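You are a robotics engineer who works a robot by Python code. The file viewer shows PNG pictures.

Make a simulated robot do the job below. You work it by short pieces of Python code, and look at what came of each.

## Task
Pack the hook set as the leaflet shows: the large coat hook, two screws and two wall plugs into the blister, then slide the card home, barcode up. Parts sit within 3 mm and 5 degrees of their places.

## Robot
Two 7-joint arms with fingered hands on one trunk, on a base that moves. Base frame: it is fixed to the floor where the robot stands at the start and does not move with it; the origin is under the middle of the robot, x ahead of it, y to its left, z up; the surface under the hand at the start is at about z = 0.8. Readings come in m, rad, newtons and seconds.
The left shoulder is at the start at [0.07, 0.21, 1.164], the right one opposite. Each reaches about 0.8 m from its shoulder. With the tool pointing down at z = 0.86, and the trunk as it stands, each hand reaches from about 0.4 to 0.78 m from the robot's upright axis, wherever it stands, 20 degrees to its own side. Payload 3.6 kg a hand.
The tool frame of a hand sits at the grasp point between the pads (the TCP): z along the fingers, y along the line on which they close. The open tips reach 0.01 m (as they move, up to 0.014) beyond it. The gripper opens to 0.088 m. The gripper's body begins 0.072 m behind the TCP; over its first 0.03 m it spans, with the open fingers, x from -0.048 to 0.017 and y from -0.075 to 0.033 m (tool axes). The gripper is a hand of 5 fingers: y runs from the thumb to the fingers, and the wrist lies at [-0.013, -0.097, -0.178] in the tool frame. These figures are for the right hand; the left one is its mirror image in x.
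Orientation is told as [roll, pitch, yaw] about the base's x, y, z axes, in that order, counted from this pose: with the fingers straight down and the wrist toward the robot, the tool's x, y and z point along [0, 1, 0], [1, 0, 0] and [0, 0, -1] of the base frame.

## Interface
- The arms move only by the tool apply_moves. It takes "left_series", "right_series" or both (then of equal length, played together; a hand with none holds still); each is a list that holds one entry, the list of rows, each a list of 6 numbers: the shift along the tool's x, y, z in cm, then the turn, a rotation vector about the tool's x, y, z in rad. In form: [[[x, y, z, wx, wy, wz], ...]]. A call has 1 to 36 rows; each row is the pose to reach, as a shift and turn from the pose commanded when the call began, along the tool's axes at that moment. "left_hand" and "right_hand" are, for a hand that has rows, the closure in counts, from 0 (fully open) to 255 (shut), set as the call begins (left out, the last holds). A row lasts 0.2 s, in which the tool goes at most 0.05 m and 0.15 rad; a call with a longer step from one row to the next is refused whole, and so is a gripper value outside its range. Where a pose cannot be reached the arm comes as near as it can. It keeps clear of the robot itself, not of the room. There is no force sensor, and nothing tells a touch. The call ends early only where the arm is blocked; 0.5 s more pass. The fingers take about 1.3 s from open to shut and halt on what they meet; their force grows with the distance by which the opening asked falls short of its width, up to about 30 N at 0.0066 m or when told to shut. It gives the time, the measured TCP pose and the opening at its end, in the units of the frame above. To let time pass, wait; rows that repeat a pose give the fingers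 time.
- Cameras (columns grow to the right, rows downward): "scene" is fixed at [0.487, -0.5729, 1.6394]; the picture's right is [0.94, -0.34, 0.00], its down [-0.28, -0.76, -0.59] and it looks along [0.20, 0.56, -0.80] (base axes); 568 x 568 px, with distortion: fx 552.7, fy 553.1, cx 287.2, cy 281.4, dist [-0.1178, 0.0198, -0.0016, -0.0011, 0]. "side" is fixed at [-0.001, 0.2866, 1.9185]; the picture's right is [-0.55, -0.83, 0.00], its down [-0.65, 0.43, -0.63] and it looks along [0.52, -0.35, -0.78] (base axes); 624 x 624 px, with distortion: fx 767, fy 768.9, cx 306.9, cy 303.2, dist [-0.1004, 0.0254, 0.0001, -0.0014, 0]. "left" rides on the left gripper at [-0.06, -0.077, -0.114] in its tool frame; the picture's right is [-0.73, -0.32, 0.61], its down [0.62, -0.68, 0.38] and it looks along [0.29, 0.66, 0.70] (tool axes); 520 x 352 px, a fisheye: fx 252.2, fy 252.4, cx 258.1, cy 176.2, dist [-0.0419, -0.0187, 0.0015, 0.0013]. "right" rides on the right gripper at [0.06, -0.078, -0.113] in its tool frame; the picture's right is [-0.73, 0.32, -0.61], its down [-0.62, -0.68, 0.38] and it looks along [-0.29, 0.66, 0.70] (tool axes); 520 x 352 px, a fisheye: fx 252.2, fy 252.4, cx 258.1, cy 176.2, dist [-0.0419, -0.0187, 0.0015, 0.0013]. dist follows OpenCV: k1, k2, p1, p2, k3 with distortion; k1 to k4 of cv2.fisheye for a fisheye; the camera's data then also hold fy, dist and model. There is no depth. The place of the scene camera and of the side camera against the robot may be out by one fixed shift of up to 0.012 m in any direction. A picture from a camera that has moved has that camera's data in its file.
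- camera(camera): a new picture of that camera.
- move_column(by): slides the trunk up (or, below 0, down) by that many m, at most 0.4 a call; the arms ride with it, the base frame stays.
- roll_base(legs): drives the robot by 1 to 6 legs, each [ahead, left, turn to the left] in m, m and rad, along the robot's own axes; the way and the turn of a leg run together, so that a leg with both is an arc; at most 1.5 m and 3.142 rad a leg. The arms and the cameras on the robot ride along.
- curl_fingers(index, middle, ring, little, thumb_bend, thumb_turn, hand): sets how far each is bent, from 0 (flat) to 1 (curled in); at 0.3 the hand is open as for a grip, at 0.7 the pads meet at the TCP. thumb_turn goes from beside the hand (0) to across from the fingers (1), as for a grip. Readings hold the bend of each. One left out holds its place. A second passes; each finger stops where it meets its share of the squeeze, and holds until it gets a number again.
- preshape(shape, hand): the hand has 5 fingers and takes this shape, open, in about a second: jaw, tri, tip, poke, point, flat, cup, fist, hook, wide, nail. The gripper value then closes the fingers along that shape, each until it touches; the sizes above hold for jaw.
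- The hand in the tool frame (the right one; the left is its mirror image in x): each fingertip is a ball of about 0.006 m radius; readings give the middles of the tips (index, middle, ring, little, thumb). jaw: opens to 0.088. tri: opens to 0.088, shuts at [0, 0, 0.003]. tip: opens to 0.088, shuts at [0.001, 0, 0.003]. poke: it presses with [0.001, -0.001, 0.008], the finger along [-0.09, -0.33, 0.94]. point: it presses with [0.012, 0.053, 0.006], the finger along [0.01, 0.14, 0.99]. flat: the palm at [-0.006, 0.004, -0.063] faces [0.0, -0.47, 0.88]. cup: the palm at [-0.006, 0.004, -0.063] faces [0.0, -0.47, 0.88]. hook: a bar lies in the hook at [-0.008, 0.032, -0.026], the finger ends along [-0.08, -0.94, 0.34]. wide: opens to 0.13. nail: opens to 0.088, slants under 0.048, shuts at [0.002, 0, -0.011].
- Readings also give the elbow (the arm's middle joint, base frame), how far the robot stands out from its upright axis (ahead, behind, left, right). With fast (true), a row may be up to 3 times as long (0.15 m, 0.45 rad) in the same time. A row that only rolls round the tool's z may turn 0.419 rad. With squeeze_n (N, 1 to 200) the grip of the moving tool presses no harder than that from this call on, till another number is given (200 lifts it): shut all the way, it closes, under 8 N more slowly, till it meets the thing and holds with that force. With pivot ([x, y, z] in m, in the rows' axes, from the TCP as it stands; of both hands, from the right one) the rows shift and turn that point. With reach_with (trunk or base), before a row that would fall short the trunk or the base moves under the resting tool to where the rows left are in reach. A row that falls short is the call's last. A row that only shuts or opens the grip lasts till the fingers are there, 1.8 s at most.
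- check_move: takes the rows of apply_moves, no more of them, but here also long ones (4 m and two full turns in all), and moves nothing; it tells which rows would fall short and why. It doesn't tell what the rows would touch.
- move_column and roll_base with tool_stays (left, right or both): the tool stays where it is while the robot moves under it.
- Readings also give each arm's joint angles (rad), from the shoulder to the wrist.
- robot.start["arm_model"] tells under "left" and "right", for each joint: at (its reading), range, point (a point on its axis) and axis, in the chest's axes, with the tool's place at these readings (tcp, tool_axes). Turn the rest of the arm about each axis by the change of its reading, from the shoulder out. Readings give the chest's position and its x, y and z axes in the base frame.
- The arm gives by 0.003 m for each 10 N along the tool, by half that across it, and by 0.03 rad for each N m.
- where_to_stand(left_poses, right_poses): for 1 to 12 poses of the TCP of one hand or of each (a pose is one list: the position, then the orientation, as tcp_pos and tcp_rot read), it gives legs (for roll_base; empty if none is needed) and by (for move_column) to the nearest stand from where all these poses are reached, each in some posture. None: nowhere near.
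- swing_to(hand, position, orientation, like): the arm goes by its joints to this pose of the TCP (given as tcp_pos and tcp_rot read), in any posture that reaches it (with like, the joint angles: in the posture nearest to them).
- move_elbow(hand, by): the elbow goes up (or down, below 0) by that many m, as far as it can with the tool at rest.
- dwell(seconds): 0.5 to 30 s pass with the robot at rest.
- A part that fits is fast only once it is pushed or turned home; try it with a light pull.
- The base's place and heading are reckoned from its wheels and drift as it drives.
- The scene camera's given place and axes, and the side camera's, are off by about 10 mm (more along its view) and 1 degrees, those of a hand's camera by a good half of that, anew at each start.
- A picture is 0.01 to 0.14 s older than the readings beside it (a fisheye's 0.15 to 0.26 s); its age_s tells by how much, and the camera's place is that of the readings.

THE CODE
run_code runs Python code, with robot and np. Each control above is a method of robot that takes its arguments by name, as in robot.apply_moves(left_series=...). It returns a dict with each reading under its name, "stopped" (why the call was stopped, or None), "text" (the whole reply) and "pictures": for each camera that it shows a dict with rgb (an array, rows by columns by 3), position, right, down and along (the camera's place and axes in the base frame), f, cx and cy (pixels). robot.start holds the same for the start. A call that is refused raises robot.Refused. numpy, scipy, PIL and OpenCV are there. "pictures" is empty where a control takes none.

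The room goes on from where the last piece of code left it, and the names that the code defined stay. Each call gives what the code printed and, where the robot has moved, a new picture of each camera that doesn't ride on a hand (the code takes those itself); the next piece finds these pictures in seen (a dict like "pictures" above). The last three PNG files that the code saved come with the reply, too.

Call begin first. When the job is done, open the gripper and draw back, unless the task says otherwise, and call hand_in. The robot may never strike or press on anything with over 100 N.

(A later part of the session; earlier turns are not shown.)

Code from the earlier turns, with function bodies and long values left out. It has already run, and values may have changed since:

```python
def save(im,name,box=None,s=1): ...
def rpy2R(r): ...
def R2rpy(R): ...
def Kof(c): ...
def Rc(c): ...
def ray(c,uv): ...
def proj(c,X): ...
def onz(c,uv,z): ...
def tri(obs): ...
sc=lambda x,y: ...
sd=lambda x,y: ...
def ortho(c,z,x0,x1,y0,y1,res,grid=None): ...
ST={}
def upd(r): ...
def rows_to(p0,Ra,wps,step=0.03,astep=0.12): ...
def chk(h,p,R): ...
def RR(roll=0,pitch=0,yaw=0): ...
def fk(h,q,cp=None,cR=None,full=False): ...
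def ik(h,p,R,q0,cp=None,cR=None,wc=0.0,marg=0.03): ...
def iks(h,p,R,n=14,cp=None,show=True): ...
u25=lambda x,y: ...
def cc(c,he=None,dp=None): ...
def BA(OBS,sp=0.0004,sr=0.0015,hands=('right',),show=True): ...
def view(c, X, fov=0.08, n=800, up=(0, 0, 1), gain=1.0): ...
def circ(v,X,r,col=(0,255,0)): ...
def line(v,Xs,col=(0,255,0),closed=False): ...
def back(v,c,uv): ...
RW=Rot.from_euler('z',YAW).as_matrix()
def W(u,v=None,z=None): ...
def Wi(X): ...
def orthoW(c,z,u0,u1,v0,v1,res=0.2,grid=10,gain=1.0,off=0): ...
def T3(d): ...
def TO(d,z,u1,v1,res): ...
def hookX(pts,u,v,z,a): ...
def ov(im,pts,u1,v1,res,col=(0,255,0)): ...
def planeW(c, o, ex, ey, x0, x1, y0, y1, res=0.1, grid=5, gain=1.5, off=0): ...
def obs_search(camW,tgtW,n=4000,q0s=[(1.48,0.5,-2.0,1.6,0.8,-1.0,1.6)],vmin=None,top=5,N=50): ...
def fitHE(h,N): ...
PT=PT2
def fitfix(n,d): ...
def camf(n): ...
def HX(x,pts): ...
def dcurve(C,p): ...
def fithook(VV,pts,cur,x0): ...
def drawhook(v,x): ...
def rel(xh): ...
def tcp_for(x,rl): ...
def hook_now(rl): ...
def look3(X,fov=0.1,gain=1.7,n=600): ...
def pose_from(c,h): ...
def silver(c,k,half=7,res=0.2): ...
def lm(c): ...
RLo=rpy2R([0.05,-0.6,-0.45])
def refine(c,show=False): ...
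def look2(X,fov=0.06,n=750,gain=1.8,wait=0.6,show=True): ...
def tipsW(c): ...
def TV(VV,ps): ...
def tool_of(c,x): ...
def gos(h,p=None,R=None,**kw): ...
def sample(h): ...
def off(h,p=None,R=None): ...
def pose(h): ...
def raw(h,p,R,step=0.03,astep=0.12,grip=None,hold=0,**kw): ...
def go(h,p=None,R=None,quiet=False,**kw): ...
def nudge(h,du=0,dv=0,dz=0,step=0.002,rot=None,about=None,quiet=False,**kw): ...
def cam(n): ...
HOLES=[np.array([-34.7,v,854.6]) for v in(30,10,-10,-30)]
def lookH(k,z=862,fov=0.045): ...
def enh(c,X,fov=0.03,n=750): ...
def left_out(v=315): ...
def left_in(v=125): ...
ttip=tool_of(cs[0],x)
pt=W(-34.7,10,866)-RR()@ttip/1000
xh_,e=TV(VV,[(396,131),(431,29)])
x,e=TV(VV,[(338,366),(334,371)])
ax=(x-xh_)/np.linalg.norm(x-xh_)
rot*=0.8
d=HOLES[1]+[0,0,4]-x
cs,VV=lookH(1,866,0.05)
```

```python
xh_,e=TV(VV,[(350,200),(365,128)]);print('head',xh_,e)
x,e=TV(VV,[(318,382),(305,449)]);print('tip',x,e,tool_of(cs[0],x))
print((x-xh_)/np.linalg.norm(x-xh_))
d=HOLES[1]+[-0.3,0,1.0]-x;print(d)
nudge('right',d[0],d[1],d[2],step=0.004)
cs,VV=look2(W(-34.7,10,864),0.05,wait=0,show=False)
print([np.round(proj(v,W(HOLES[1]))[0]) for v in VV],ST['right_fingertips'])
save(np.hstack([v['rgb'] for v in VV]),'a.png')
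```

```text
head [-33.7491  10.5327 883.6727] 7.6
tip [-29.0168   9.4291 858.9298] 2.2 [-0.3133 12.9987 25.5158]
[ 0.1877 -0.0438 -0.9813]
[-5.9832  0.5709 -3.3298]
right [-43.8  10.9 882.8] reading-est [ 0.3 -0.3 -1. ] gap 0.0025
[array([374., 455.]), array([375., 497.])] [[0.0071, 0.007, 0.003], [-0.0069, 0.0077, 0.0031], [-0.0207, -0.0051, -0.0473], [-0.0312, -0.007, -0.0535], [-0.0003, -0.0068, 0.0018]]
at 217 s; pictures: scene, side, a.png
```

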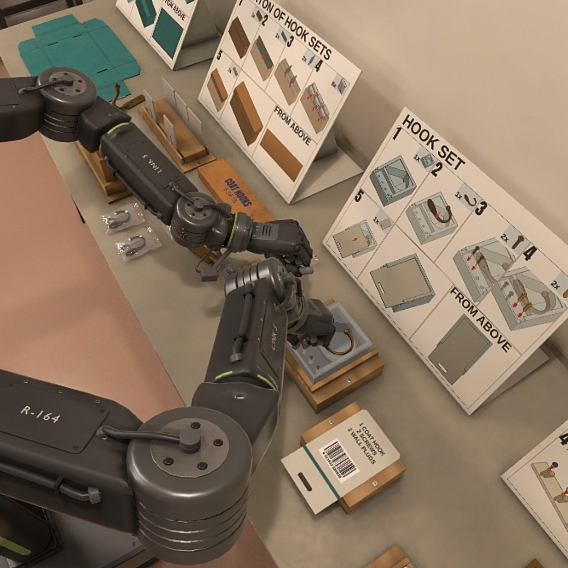

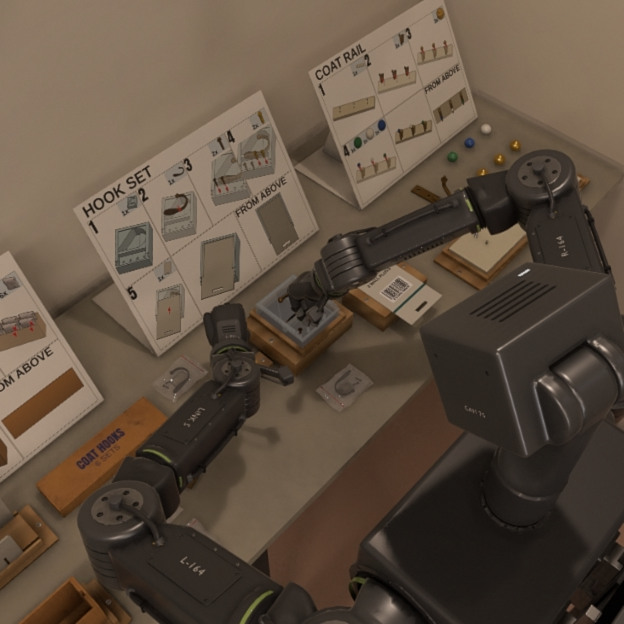

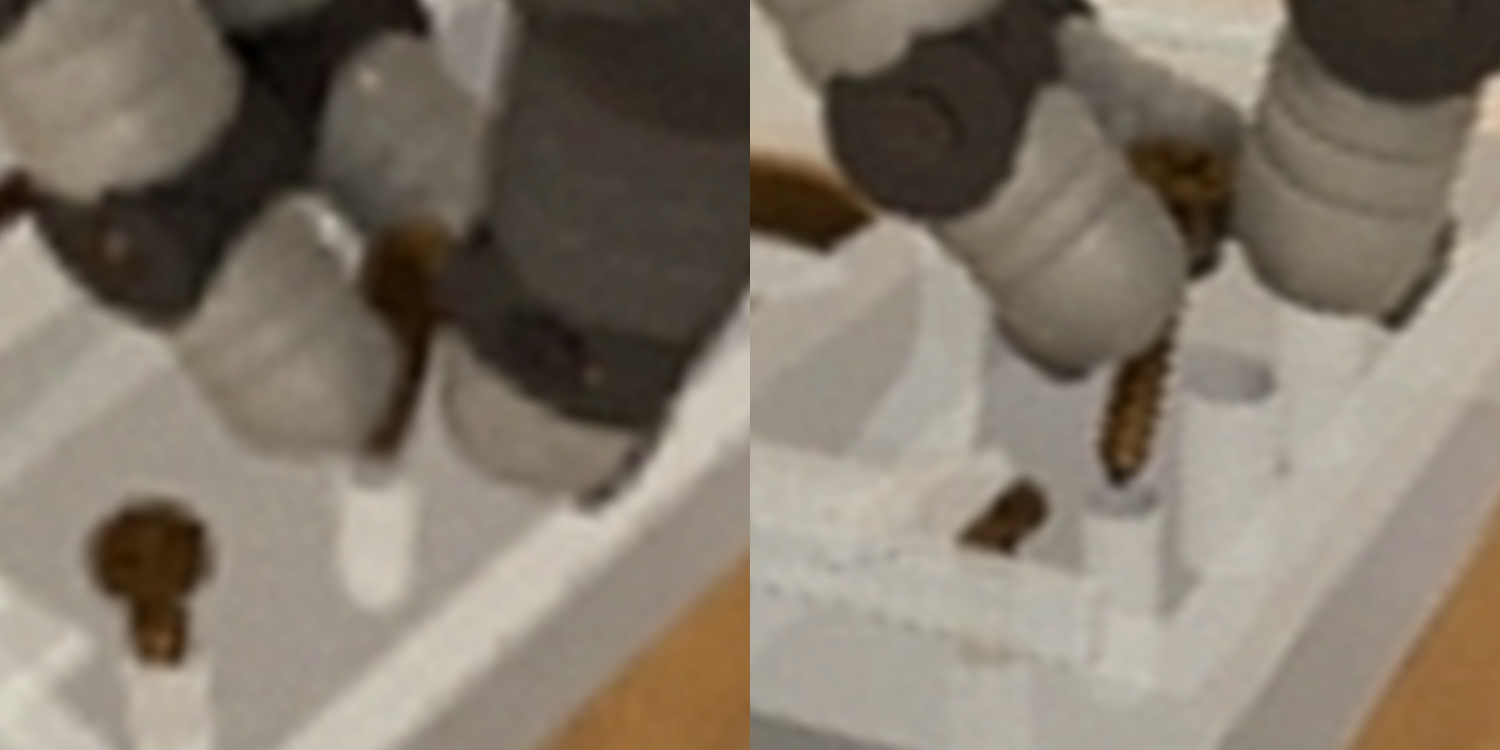

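```python
nudge('right',0.4,0,-4.5,step=0.0015)
cs,V1=look2(W(-34.7,10,864),0.05,wait=0,show=False)
save(np.hstack([v['rgb'] for v in V1]),'a.png')
```

```text
right [-43.3  10.9 878.3] reading-est [ 1.  -0.5 -0.4] gap 0.0025
at 218 s; pictures: scene, side, a.png
```

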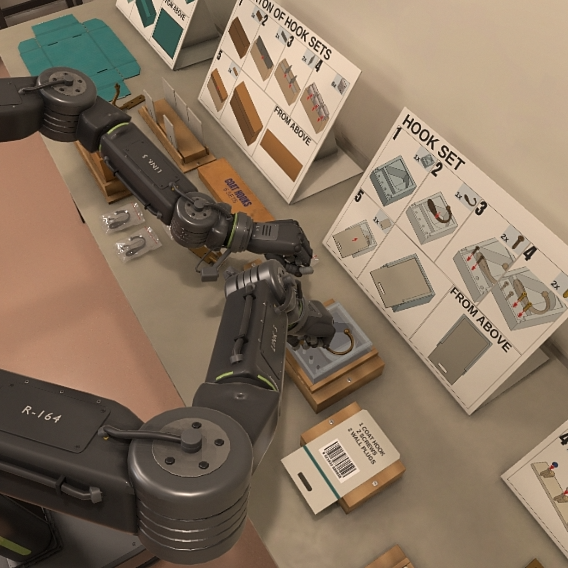

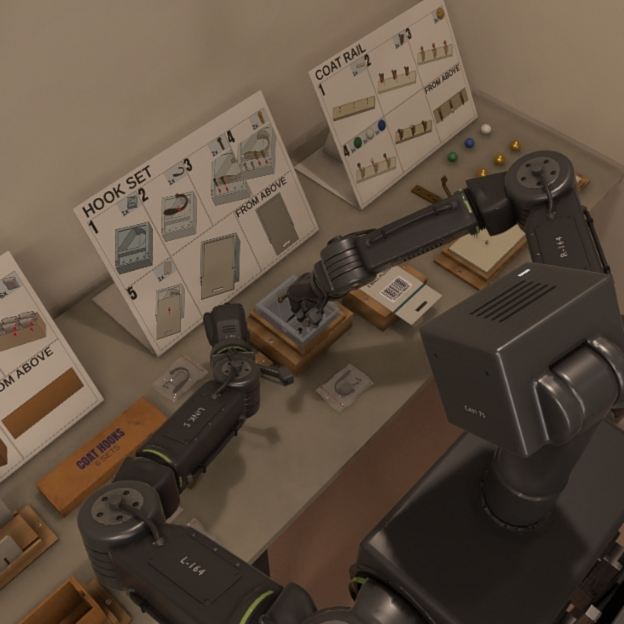

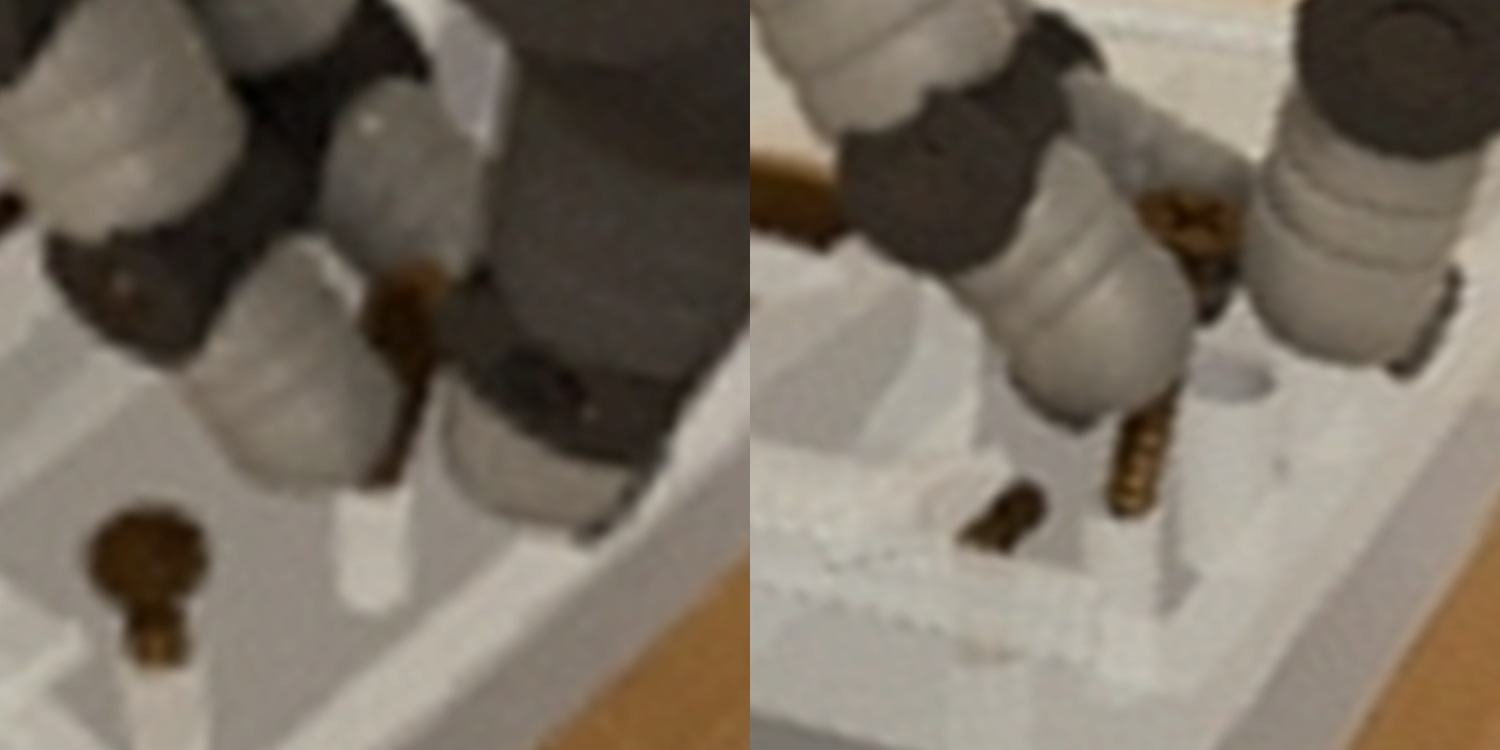

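```python
nudge('right',4.3,-0.3,-2.5,step=0.0012)
cs,V1=look2(W(-34.7,10,864),0.05,wait=0,show=False)
nudge('right',1.0,0,-3,step=0.001)
cs,VV=look2(W(-34.7,10,864),0.05,wait=0,show=False)
save(np.vstack([np.hstack([v['rgb'][100:700] for v in V1]),np.hstack([v['rgb'][100:700] for v in VV])]),'a.png')
```

```text
right [-39.1  10.6 875.9] reading-est [-1.1  0.7  2.3] gap 0.0029
right [-38.1  10.6 872.9] reading-est [-1.   1.5  4.9] gap 0.0059
at 221 s; pictures: scene, side, a.png
```

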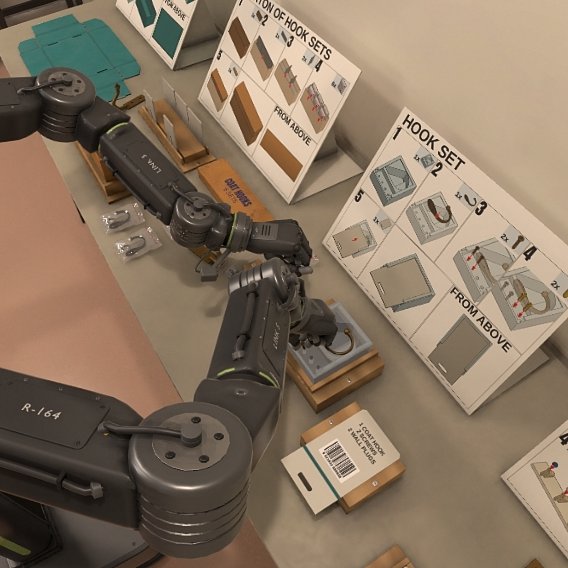

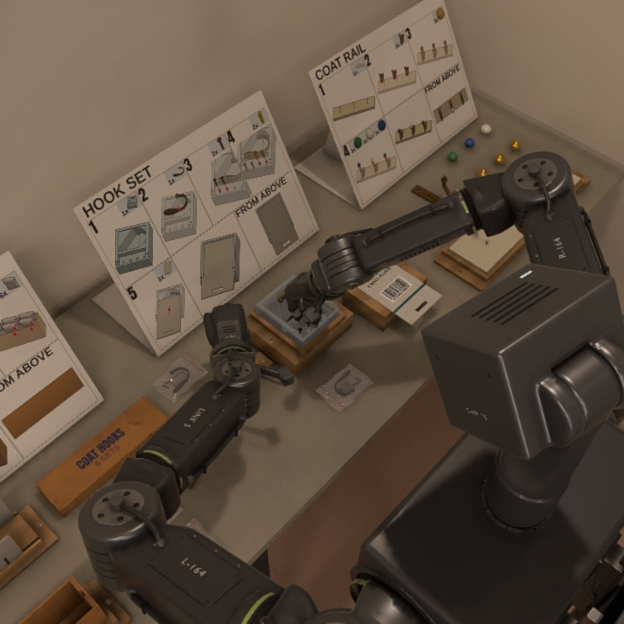

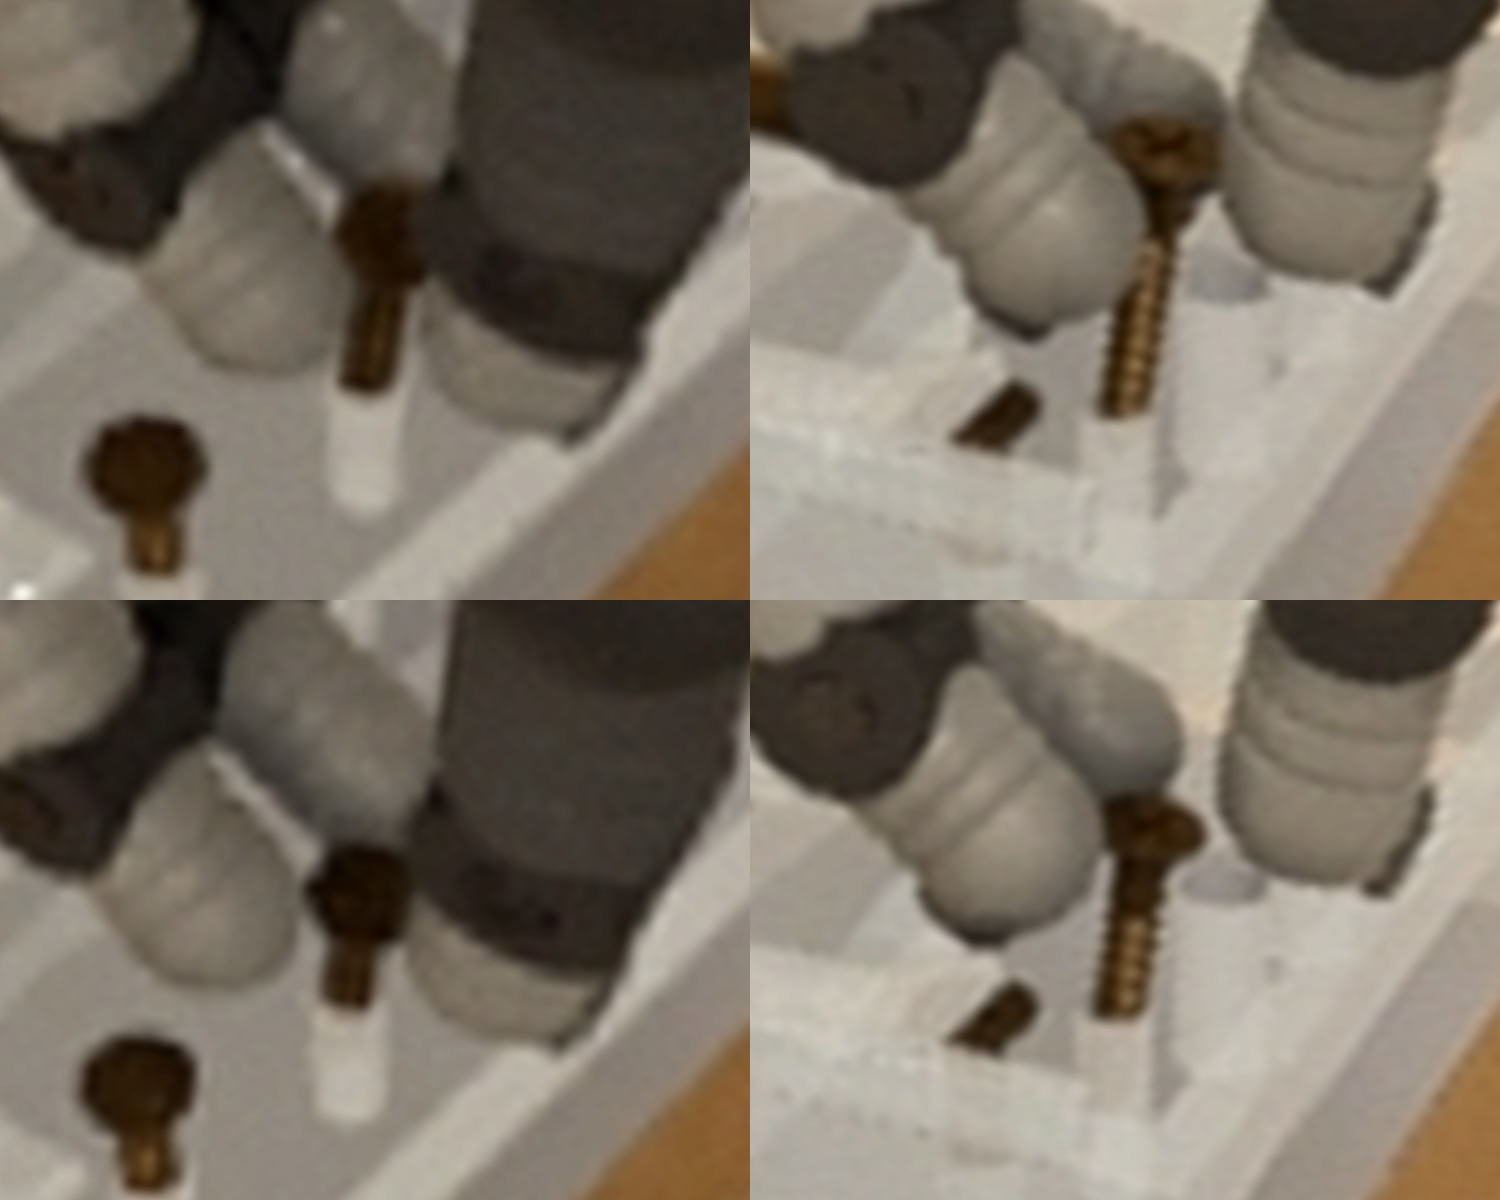

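```python
nudge('right',0.5,0,5,step=0.0015,grip=226,hold=2)
cs,V1=look2(W(-34.7,10,864),0.05,show=False)
nudge('right',0,0,24,step=0.004)
cs,VV=look2(W(-34.7,10,864),0.05,show=False)
for v in VV:
    for hh in HOLES:circ(v,W(hh),0.0001,(255,0,0))
save(np.vstack([np.hstack([v['rgb'][100:700] for v in V1]),np.hstack([v['rgb'][100:700] for v in VV])]),'a.png')
```

```text
right [-37.6  10.6 877.9] reading-est [ 0.2  0.4 -0. ] gap 0.0095
right [-37.5  10.6 901.9] reading-est [1.3 0.  0.4] gap 0.0102
at 227 s; pictures: scene, side, a.png
```

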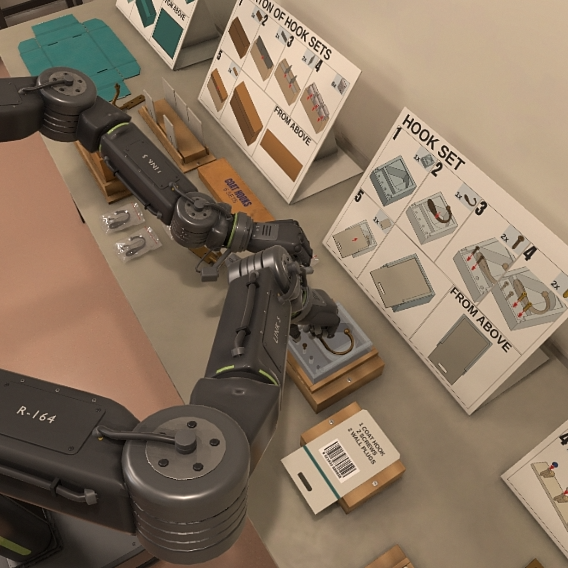

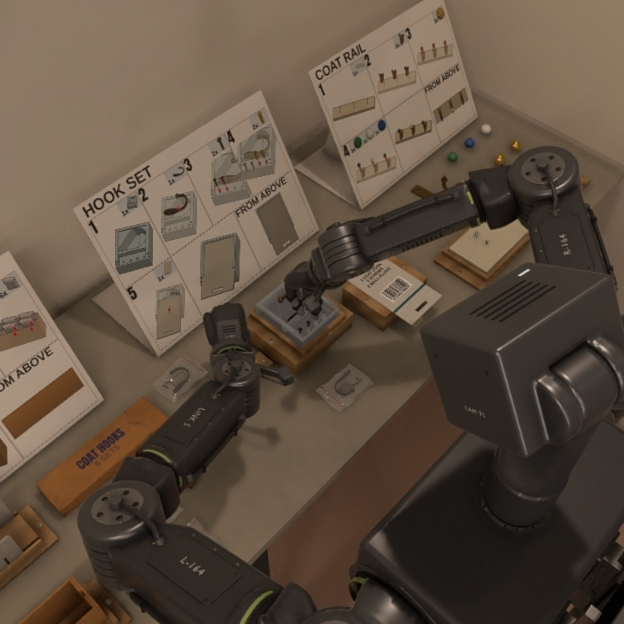

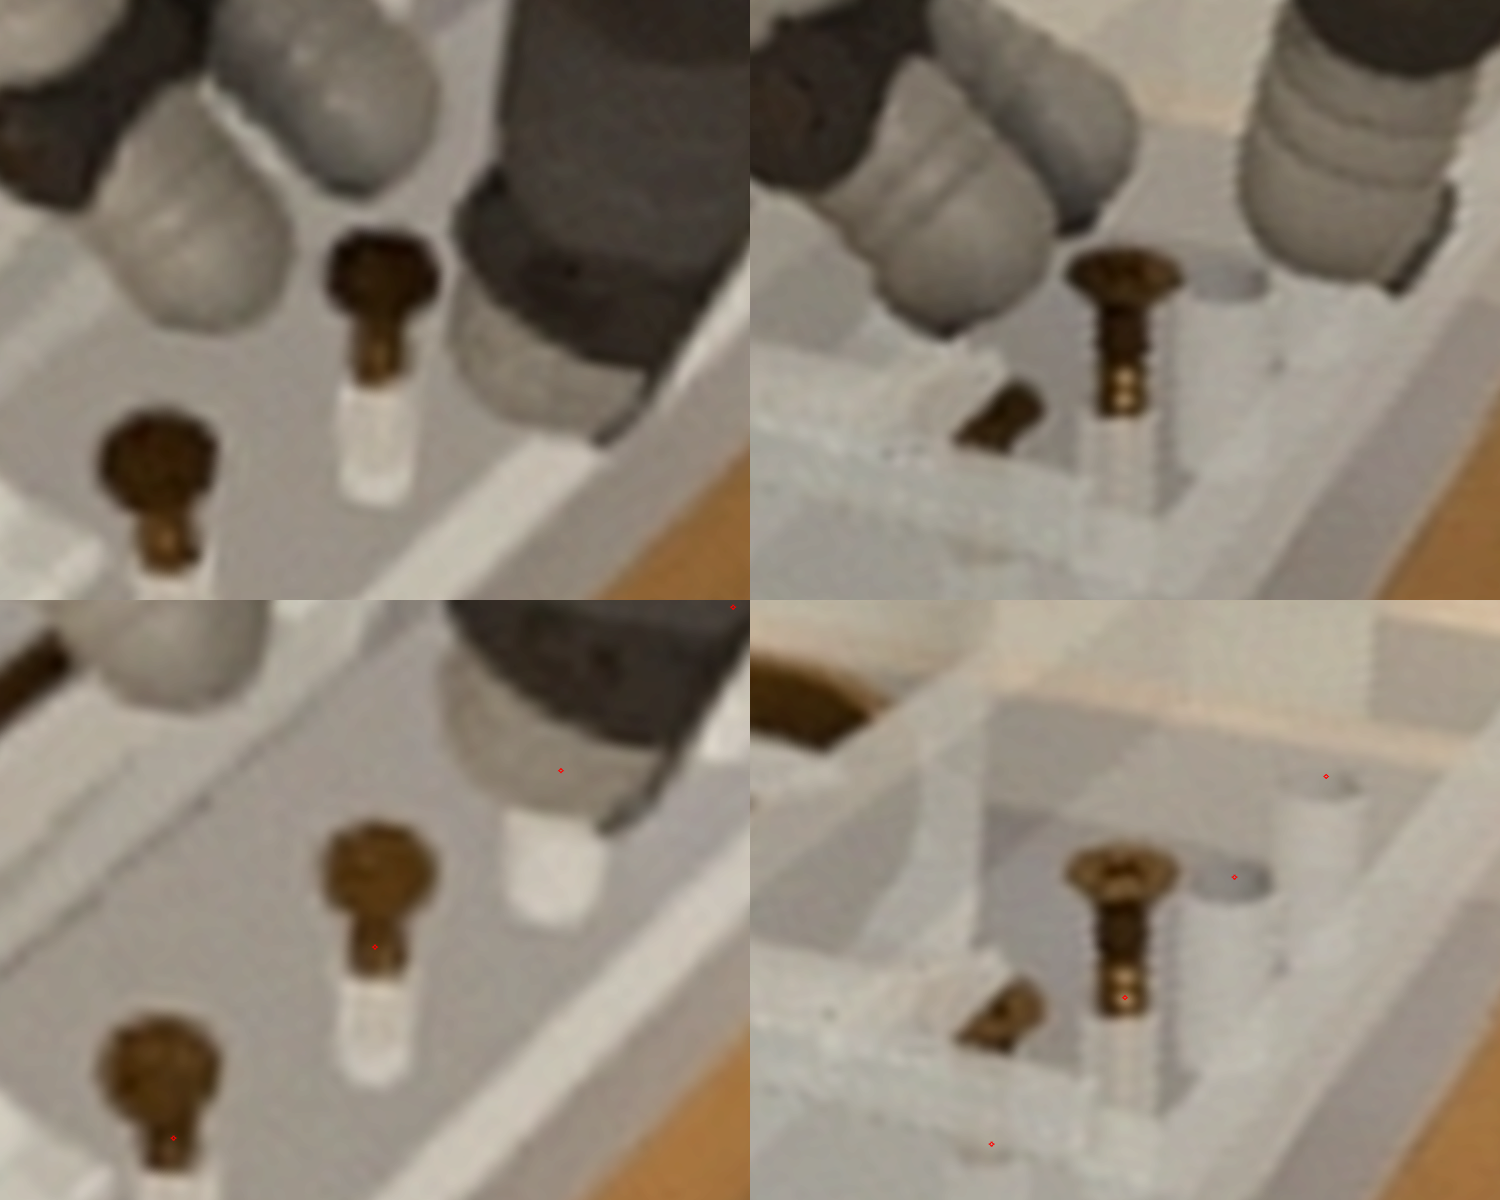

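```python
left_out(275)
Y1=np.radians(45);RP=RR(yaw=Y1)
go('right',W(-30,20,910),RR(yaw=0.3),grip=210)
def tcp_at(x,R,t): return W(x)-R@np.array(t)/1000
pg=tcp_at([-4.1,144.2,821],RP,[0.8,2,6.5]);print(Wi(pg))
go('right',pg+[0,0,0.075],RP)
go('right',pg+[0,0,0.018],RP,step=0.012)
cs,VV=look2(W(-4,144.2,830),0.06);print(ST['right_fingertips'],Wi(cs[0]['tp']+cs[0].get('dp',np.zeros(6))[:3]),ST['right_joint angles'])
for v in VV:circ(v,PT['P1'],0.0001,(255,0,0))
save(np.hstack([v['rgb'] for v in VV]),'a.png')
```

```text
right [-30.  20. 910.] reading-est [-0.6  1.1 -0.1] [-0.    -0.003  0.002] gap 0.0152
[ -4.9485 142.2201 827.5   ]
right [ -4.9 142.2 902.5] reading-est [-0.4  0.4 -0.4] [ 0.003  0.002 -0.004] gap 0.0152
right [ -4.9 142.2 845.5] reading-est [-0.3 -0.3  0.1] [ 0.001  0.003 -0.005] gap 0.0152
right {'A': array([0.7, 0.5]), 'B': array([ 1.4, -0.9]), 'C': array([ 1. , -1.1])}
left {'A': array([ 2.1, -1.2])}
[[0.007, 0.0136, 0.0036], [-0.0063, 0.0133, 0.0029], [-0.0207, -0.0051, -0.0473], [-0.0315, -0.0072, -0.052], [-0.0006, -0.0143, 0.002]] [ -6.2876 143.0296 845.5168] [1.515, 0.649, -2.009, 1.606, 1.265, -0.475, 0.358]
at 237 s; pictures: scene, side, a.png
```

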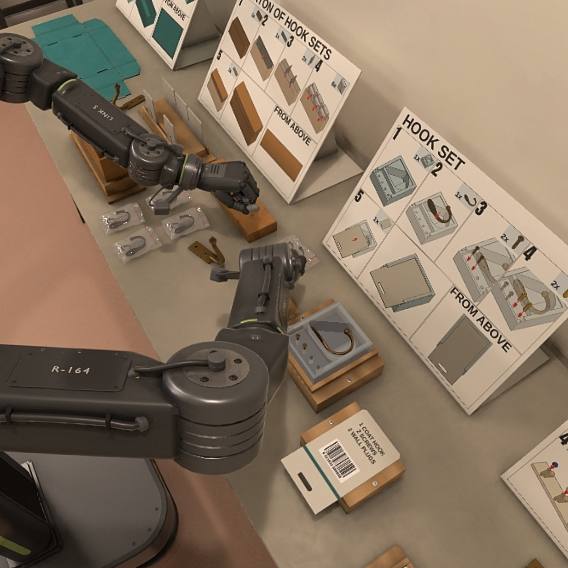

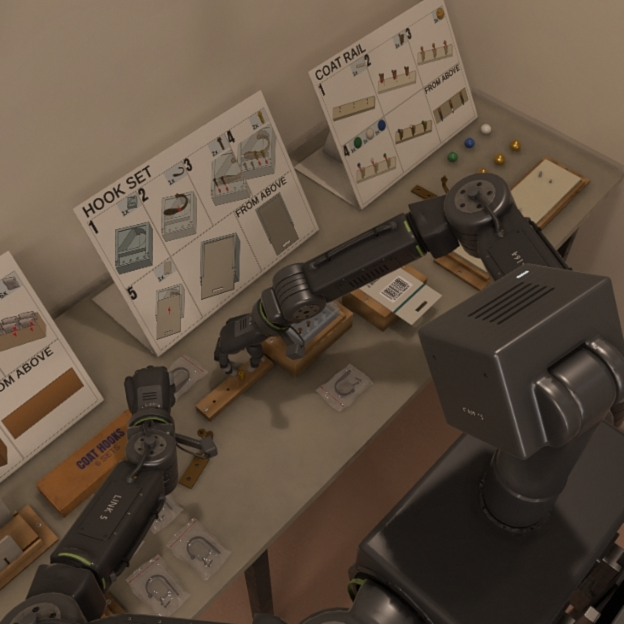

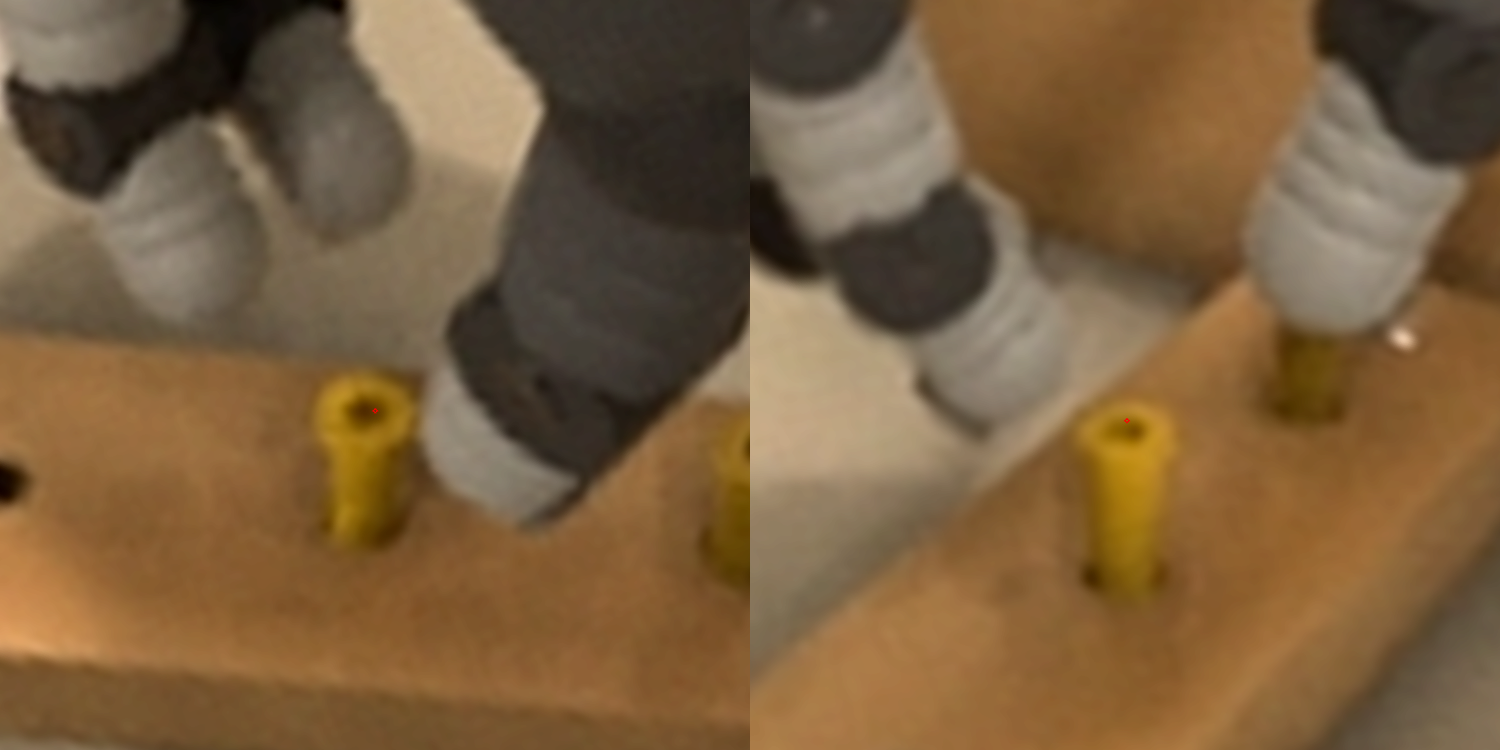

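```python
for n,ps in[('index',[(197,250),(250,358)]),('thumb',[(507,440),(577,258)]),('plug',[(365,410),(376,431)])]:
    x,e=TV(VV,ps);print(n,np.round(x,1),e,np.round(tool_of(cs[0],x),1))
t=tool_of(cs[0],x);d=RW.T@RP@(t-np.array([0.7,2,2.3]));print(d)
nudge('right',d[0],d[1],0);nudge('right',0,0,d[2],step=0.004)
go('right',grip=228,hold=3,squeeze_n=3)
cs,V1=look2(W(-4,144.2,822),0.05,wait=0,show=False)
go('right',grip=246,hold=4,squeeze_n=3)
cs,VV=look2(W(-4,144.2,822),0.05,wait=0,show=False);print(ST['right_fingertips'])
save(np.vstack([np.hstack([v['rgb'][100:700] for v in V1]),np.hstack([v['rgb'][100:700] for v in VV])]),'a.png')
```

```text
index [ -1.3 158.6 838.7] 9.7 [ 7.5 14.5  6.9]
thumb [-16.2 133.  838.7] 3.2 [ -0.1 -14.1   6.9]
plug [ -4.4 145.  825.5] 3.5 [ 0.   2.7 20.1]
[  1.0051   0.0171 -17.7643]
right [ -4.1 142.1 845.5] reading-est [-0.2 -0.4 -0.2] gap 0.0152
right [ -4.1 142.  827.5] reading-est [ 0.1  0.  -0.8] gap 0.0152
right [ -4.1 142.  827.5] reading-est [ 0.1  0.1 -0.7] [ 0.001  0.    -0.002] gap 0.0097
right [ -4.1 142.  827.5] reading-est [ 0.1  0.1 -0.7] [ 0.001  0.    -0.002] gap 0.007
[[0.0068, 0.0088, 0.0027], [-0.0073, 0.0061, 0.0015], [-0.0212, -0.0053, -0.051], [-0.0312, -0.0059, -0.056], [0.0006, -0.007, 0.0004]]
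at 242 s; pictures: scene, side, a.png
```

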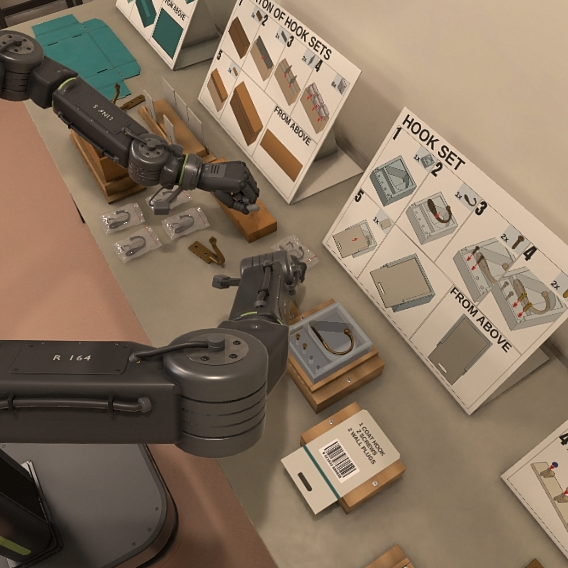

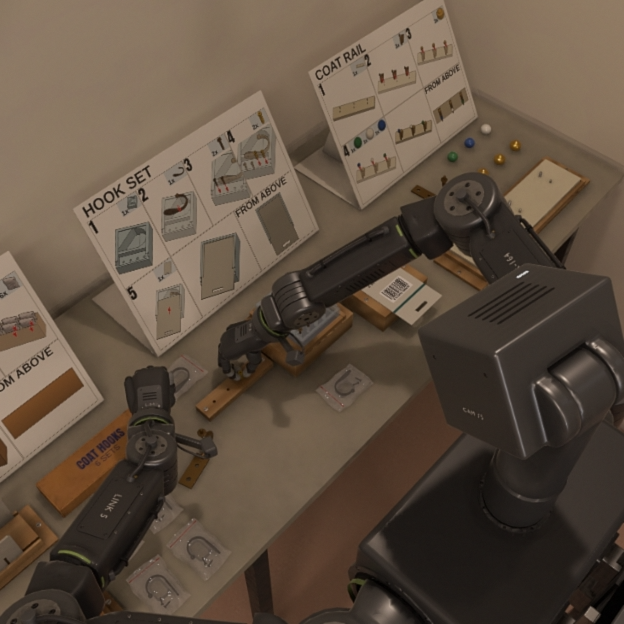

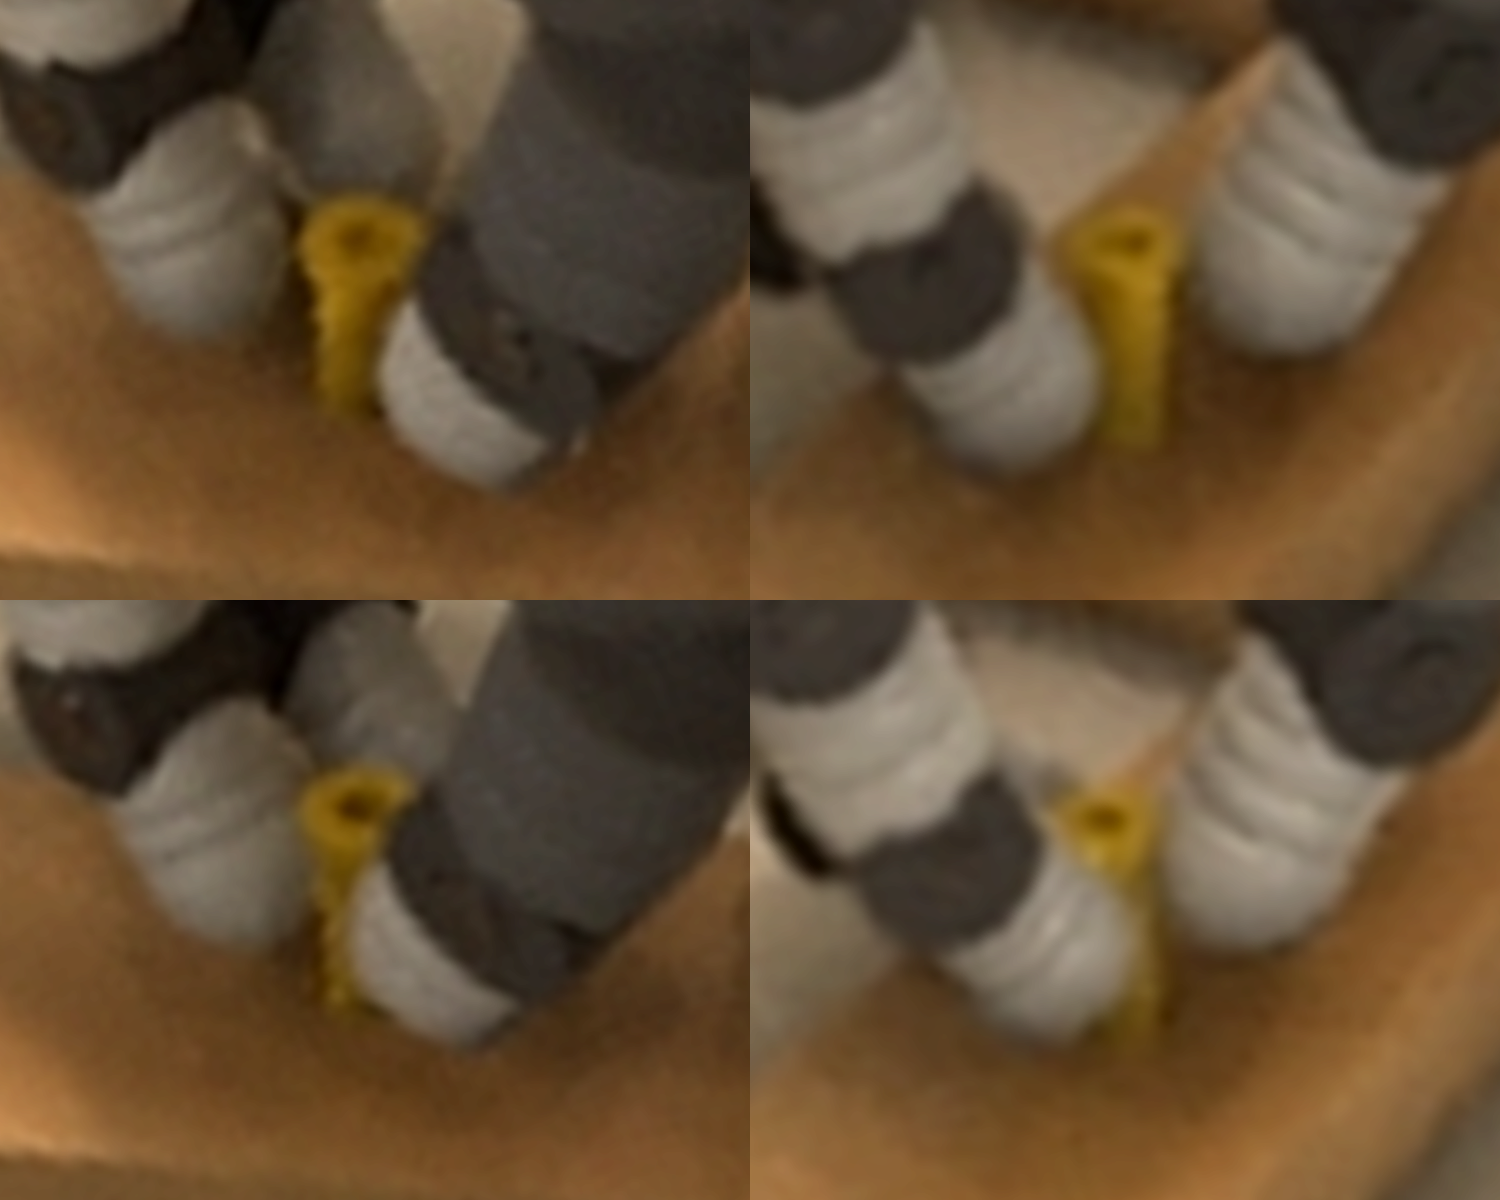

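```python
nudge('right',0,0,18,step=0.003)
cs,V1=look2(W(-4,144.2,832),0.05,wait=0,show=False)
cs,VV=look2(W(-4,144.2,832),0.05,wait=1.5,show=False);print(ST['right_fingertips'])
save(np.vstack([np.hstack([v['rgb'][100:700] for v in V1]),np.hstack([v['rgb'][100:700] for v in VV])]),'a.png')
```

```text
right [ -4.1 141.9 845.4] reading-est [-0.4 -0.9 -0.9] gap 0.0065
[[0.0068, 0.0088, 0.0027], [-0.0063, 0.0067, 0.0027], [-0.0212, -0.0053, -0.051], [-0.0312, -0.0059, -0.056], [0.0006, -0.007, 0.0004]]
at 245 s; pictures: scene, side, a.png
```

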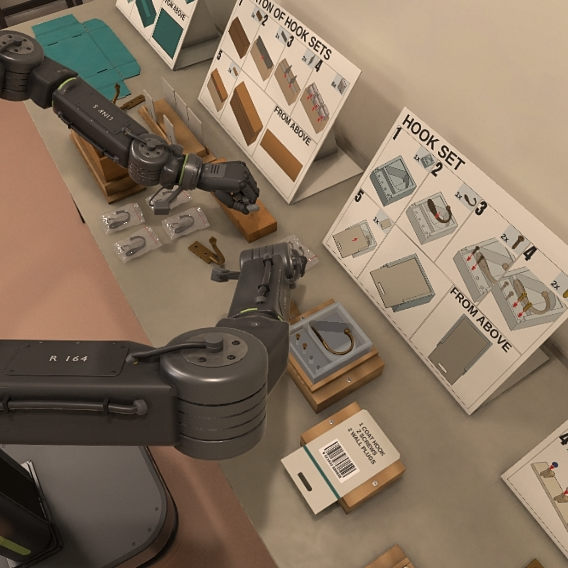

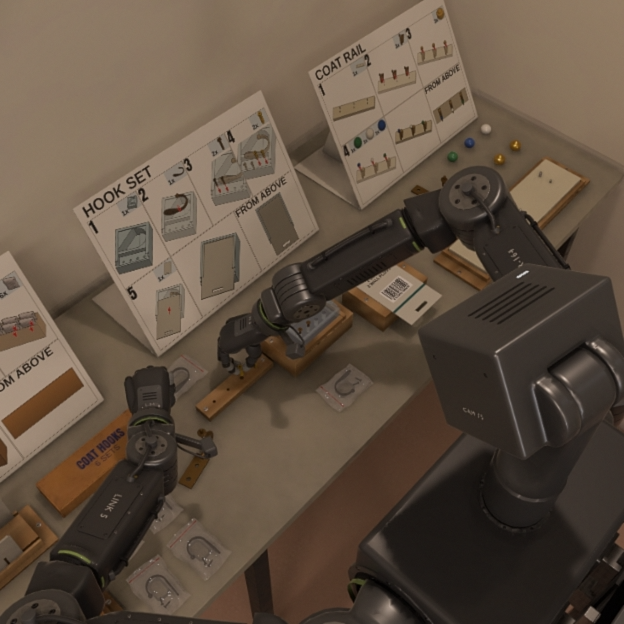

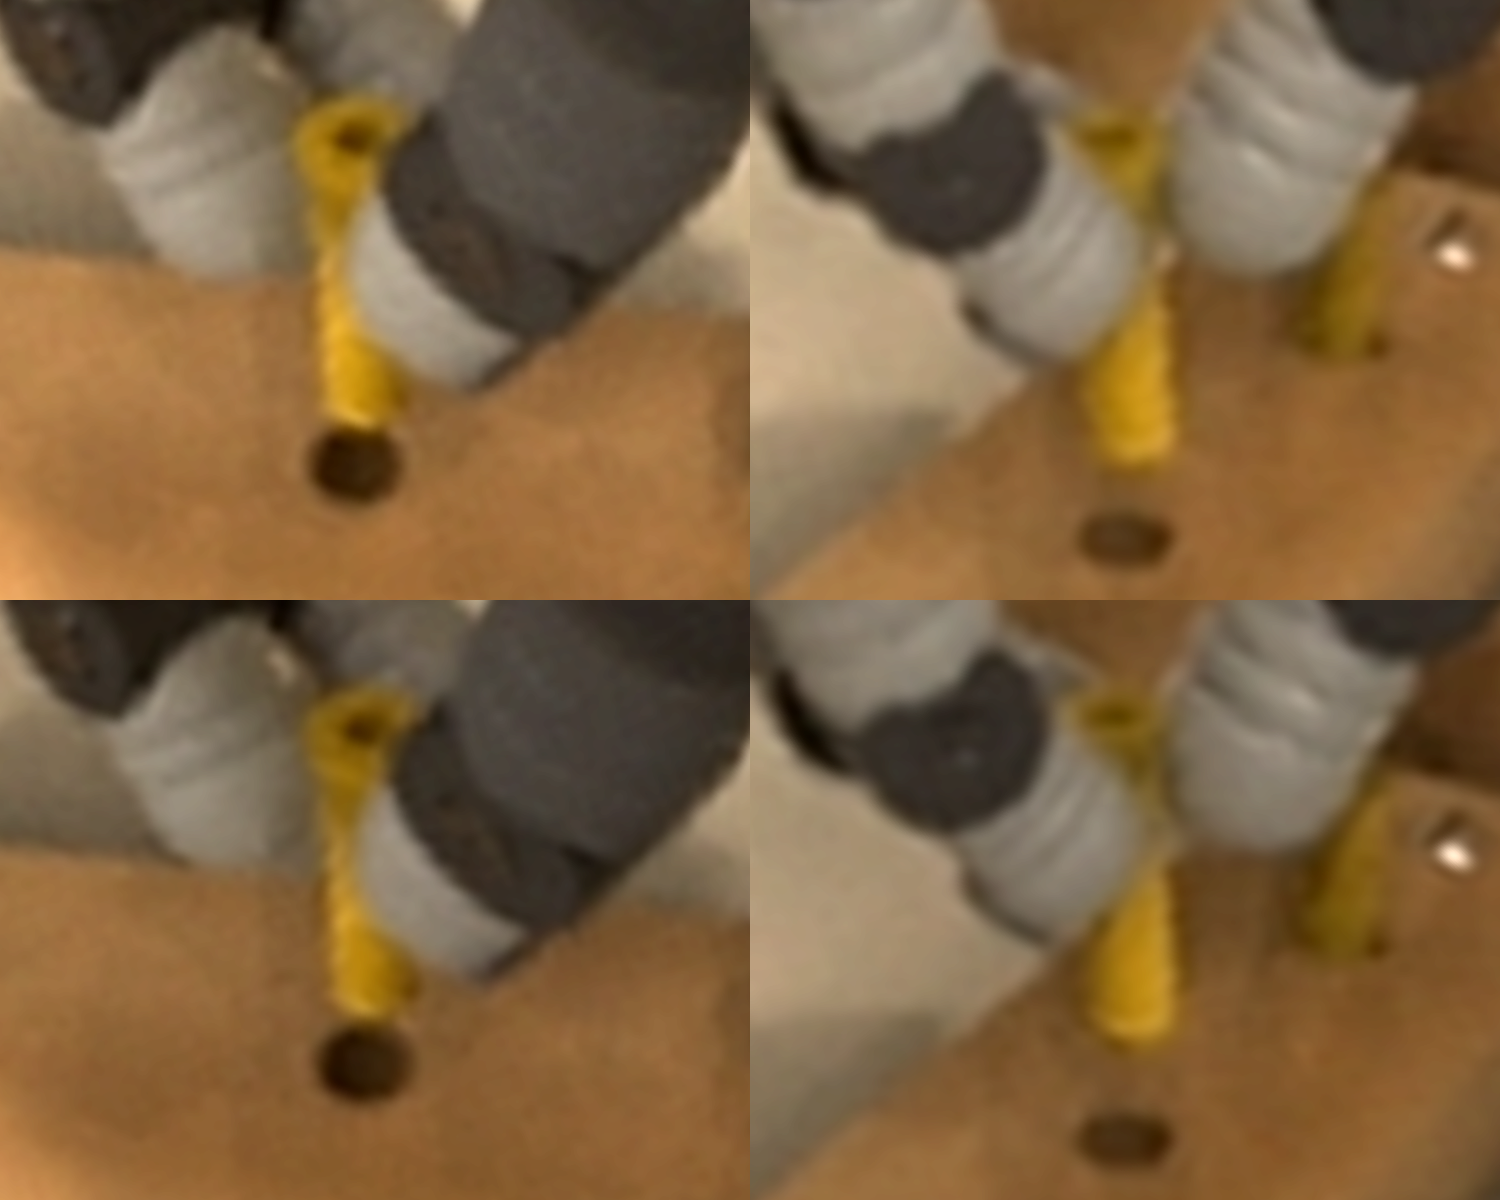

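```python
for n,ps in[('top',[(360,230),(358,218)]),('hole',[(365,564),(375,640)]),('tip',[(373,495),(384,527)])]:
    x,e=TV(VV,ps);print(n,np.round(x,1),e,np.round(tool_of(cs[0],x),1))
ttip=tool_of(cs[0],x)
go('right',W(-4,142,903),RP,step=0.012)
go('right',W(-36,-12,903),RP,step=0.018)
go('left',W(30,150,915),RLo,quiet=True);go('left',W(40,110,900),RLo,quiet=True)
go('right',tcp_at([-34.7,-10,863],RP,ttip),RP,step=0.005)
cs,VV=lookH(2,866,0.05)
```

```text
top [ -3.1 145.3 844.3] 5.3 [0.2 3.7 1.1]
hole [ -4.3 144.9 811. ] 1.7 [ 0.7  2.6 34.3]
tip [ -4.8 144.2 820.1] 0.6 [ 0.6  1.8 25.3]
right [ -4. 142. 903.] reading-est [-0.5 -1.1 -0.7] [0.002 0.004 0.004] gap 0.0065
right [-36. -12. 903.] reading-est [ 0.6 -1.  -0.5] [0.003 0.004 0.004] gap 0.0068
right [-35.5 -11.7 888.3] reading-est [-0.6  0.2  0.4] [-0.    -0.001  0.004] gap 0.0068
[array([374., 477.]), array([375., 525.])] 0.0068
at 254 s; pictures: scene, side, a.png
```

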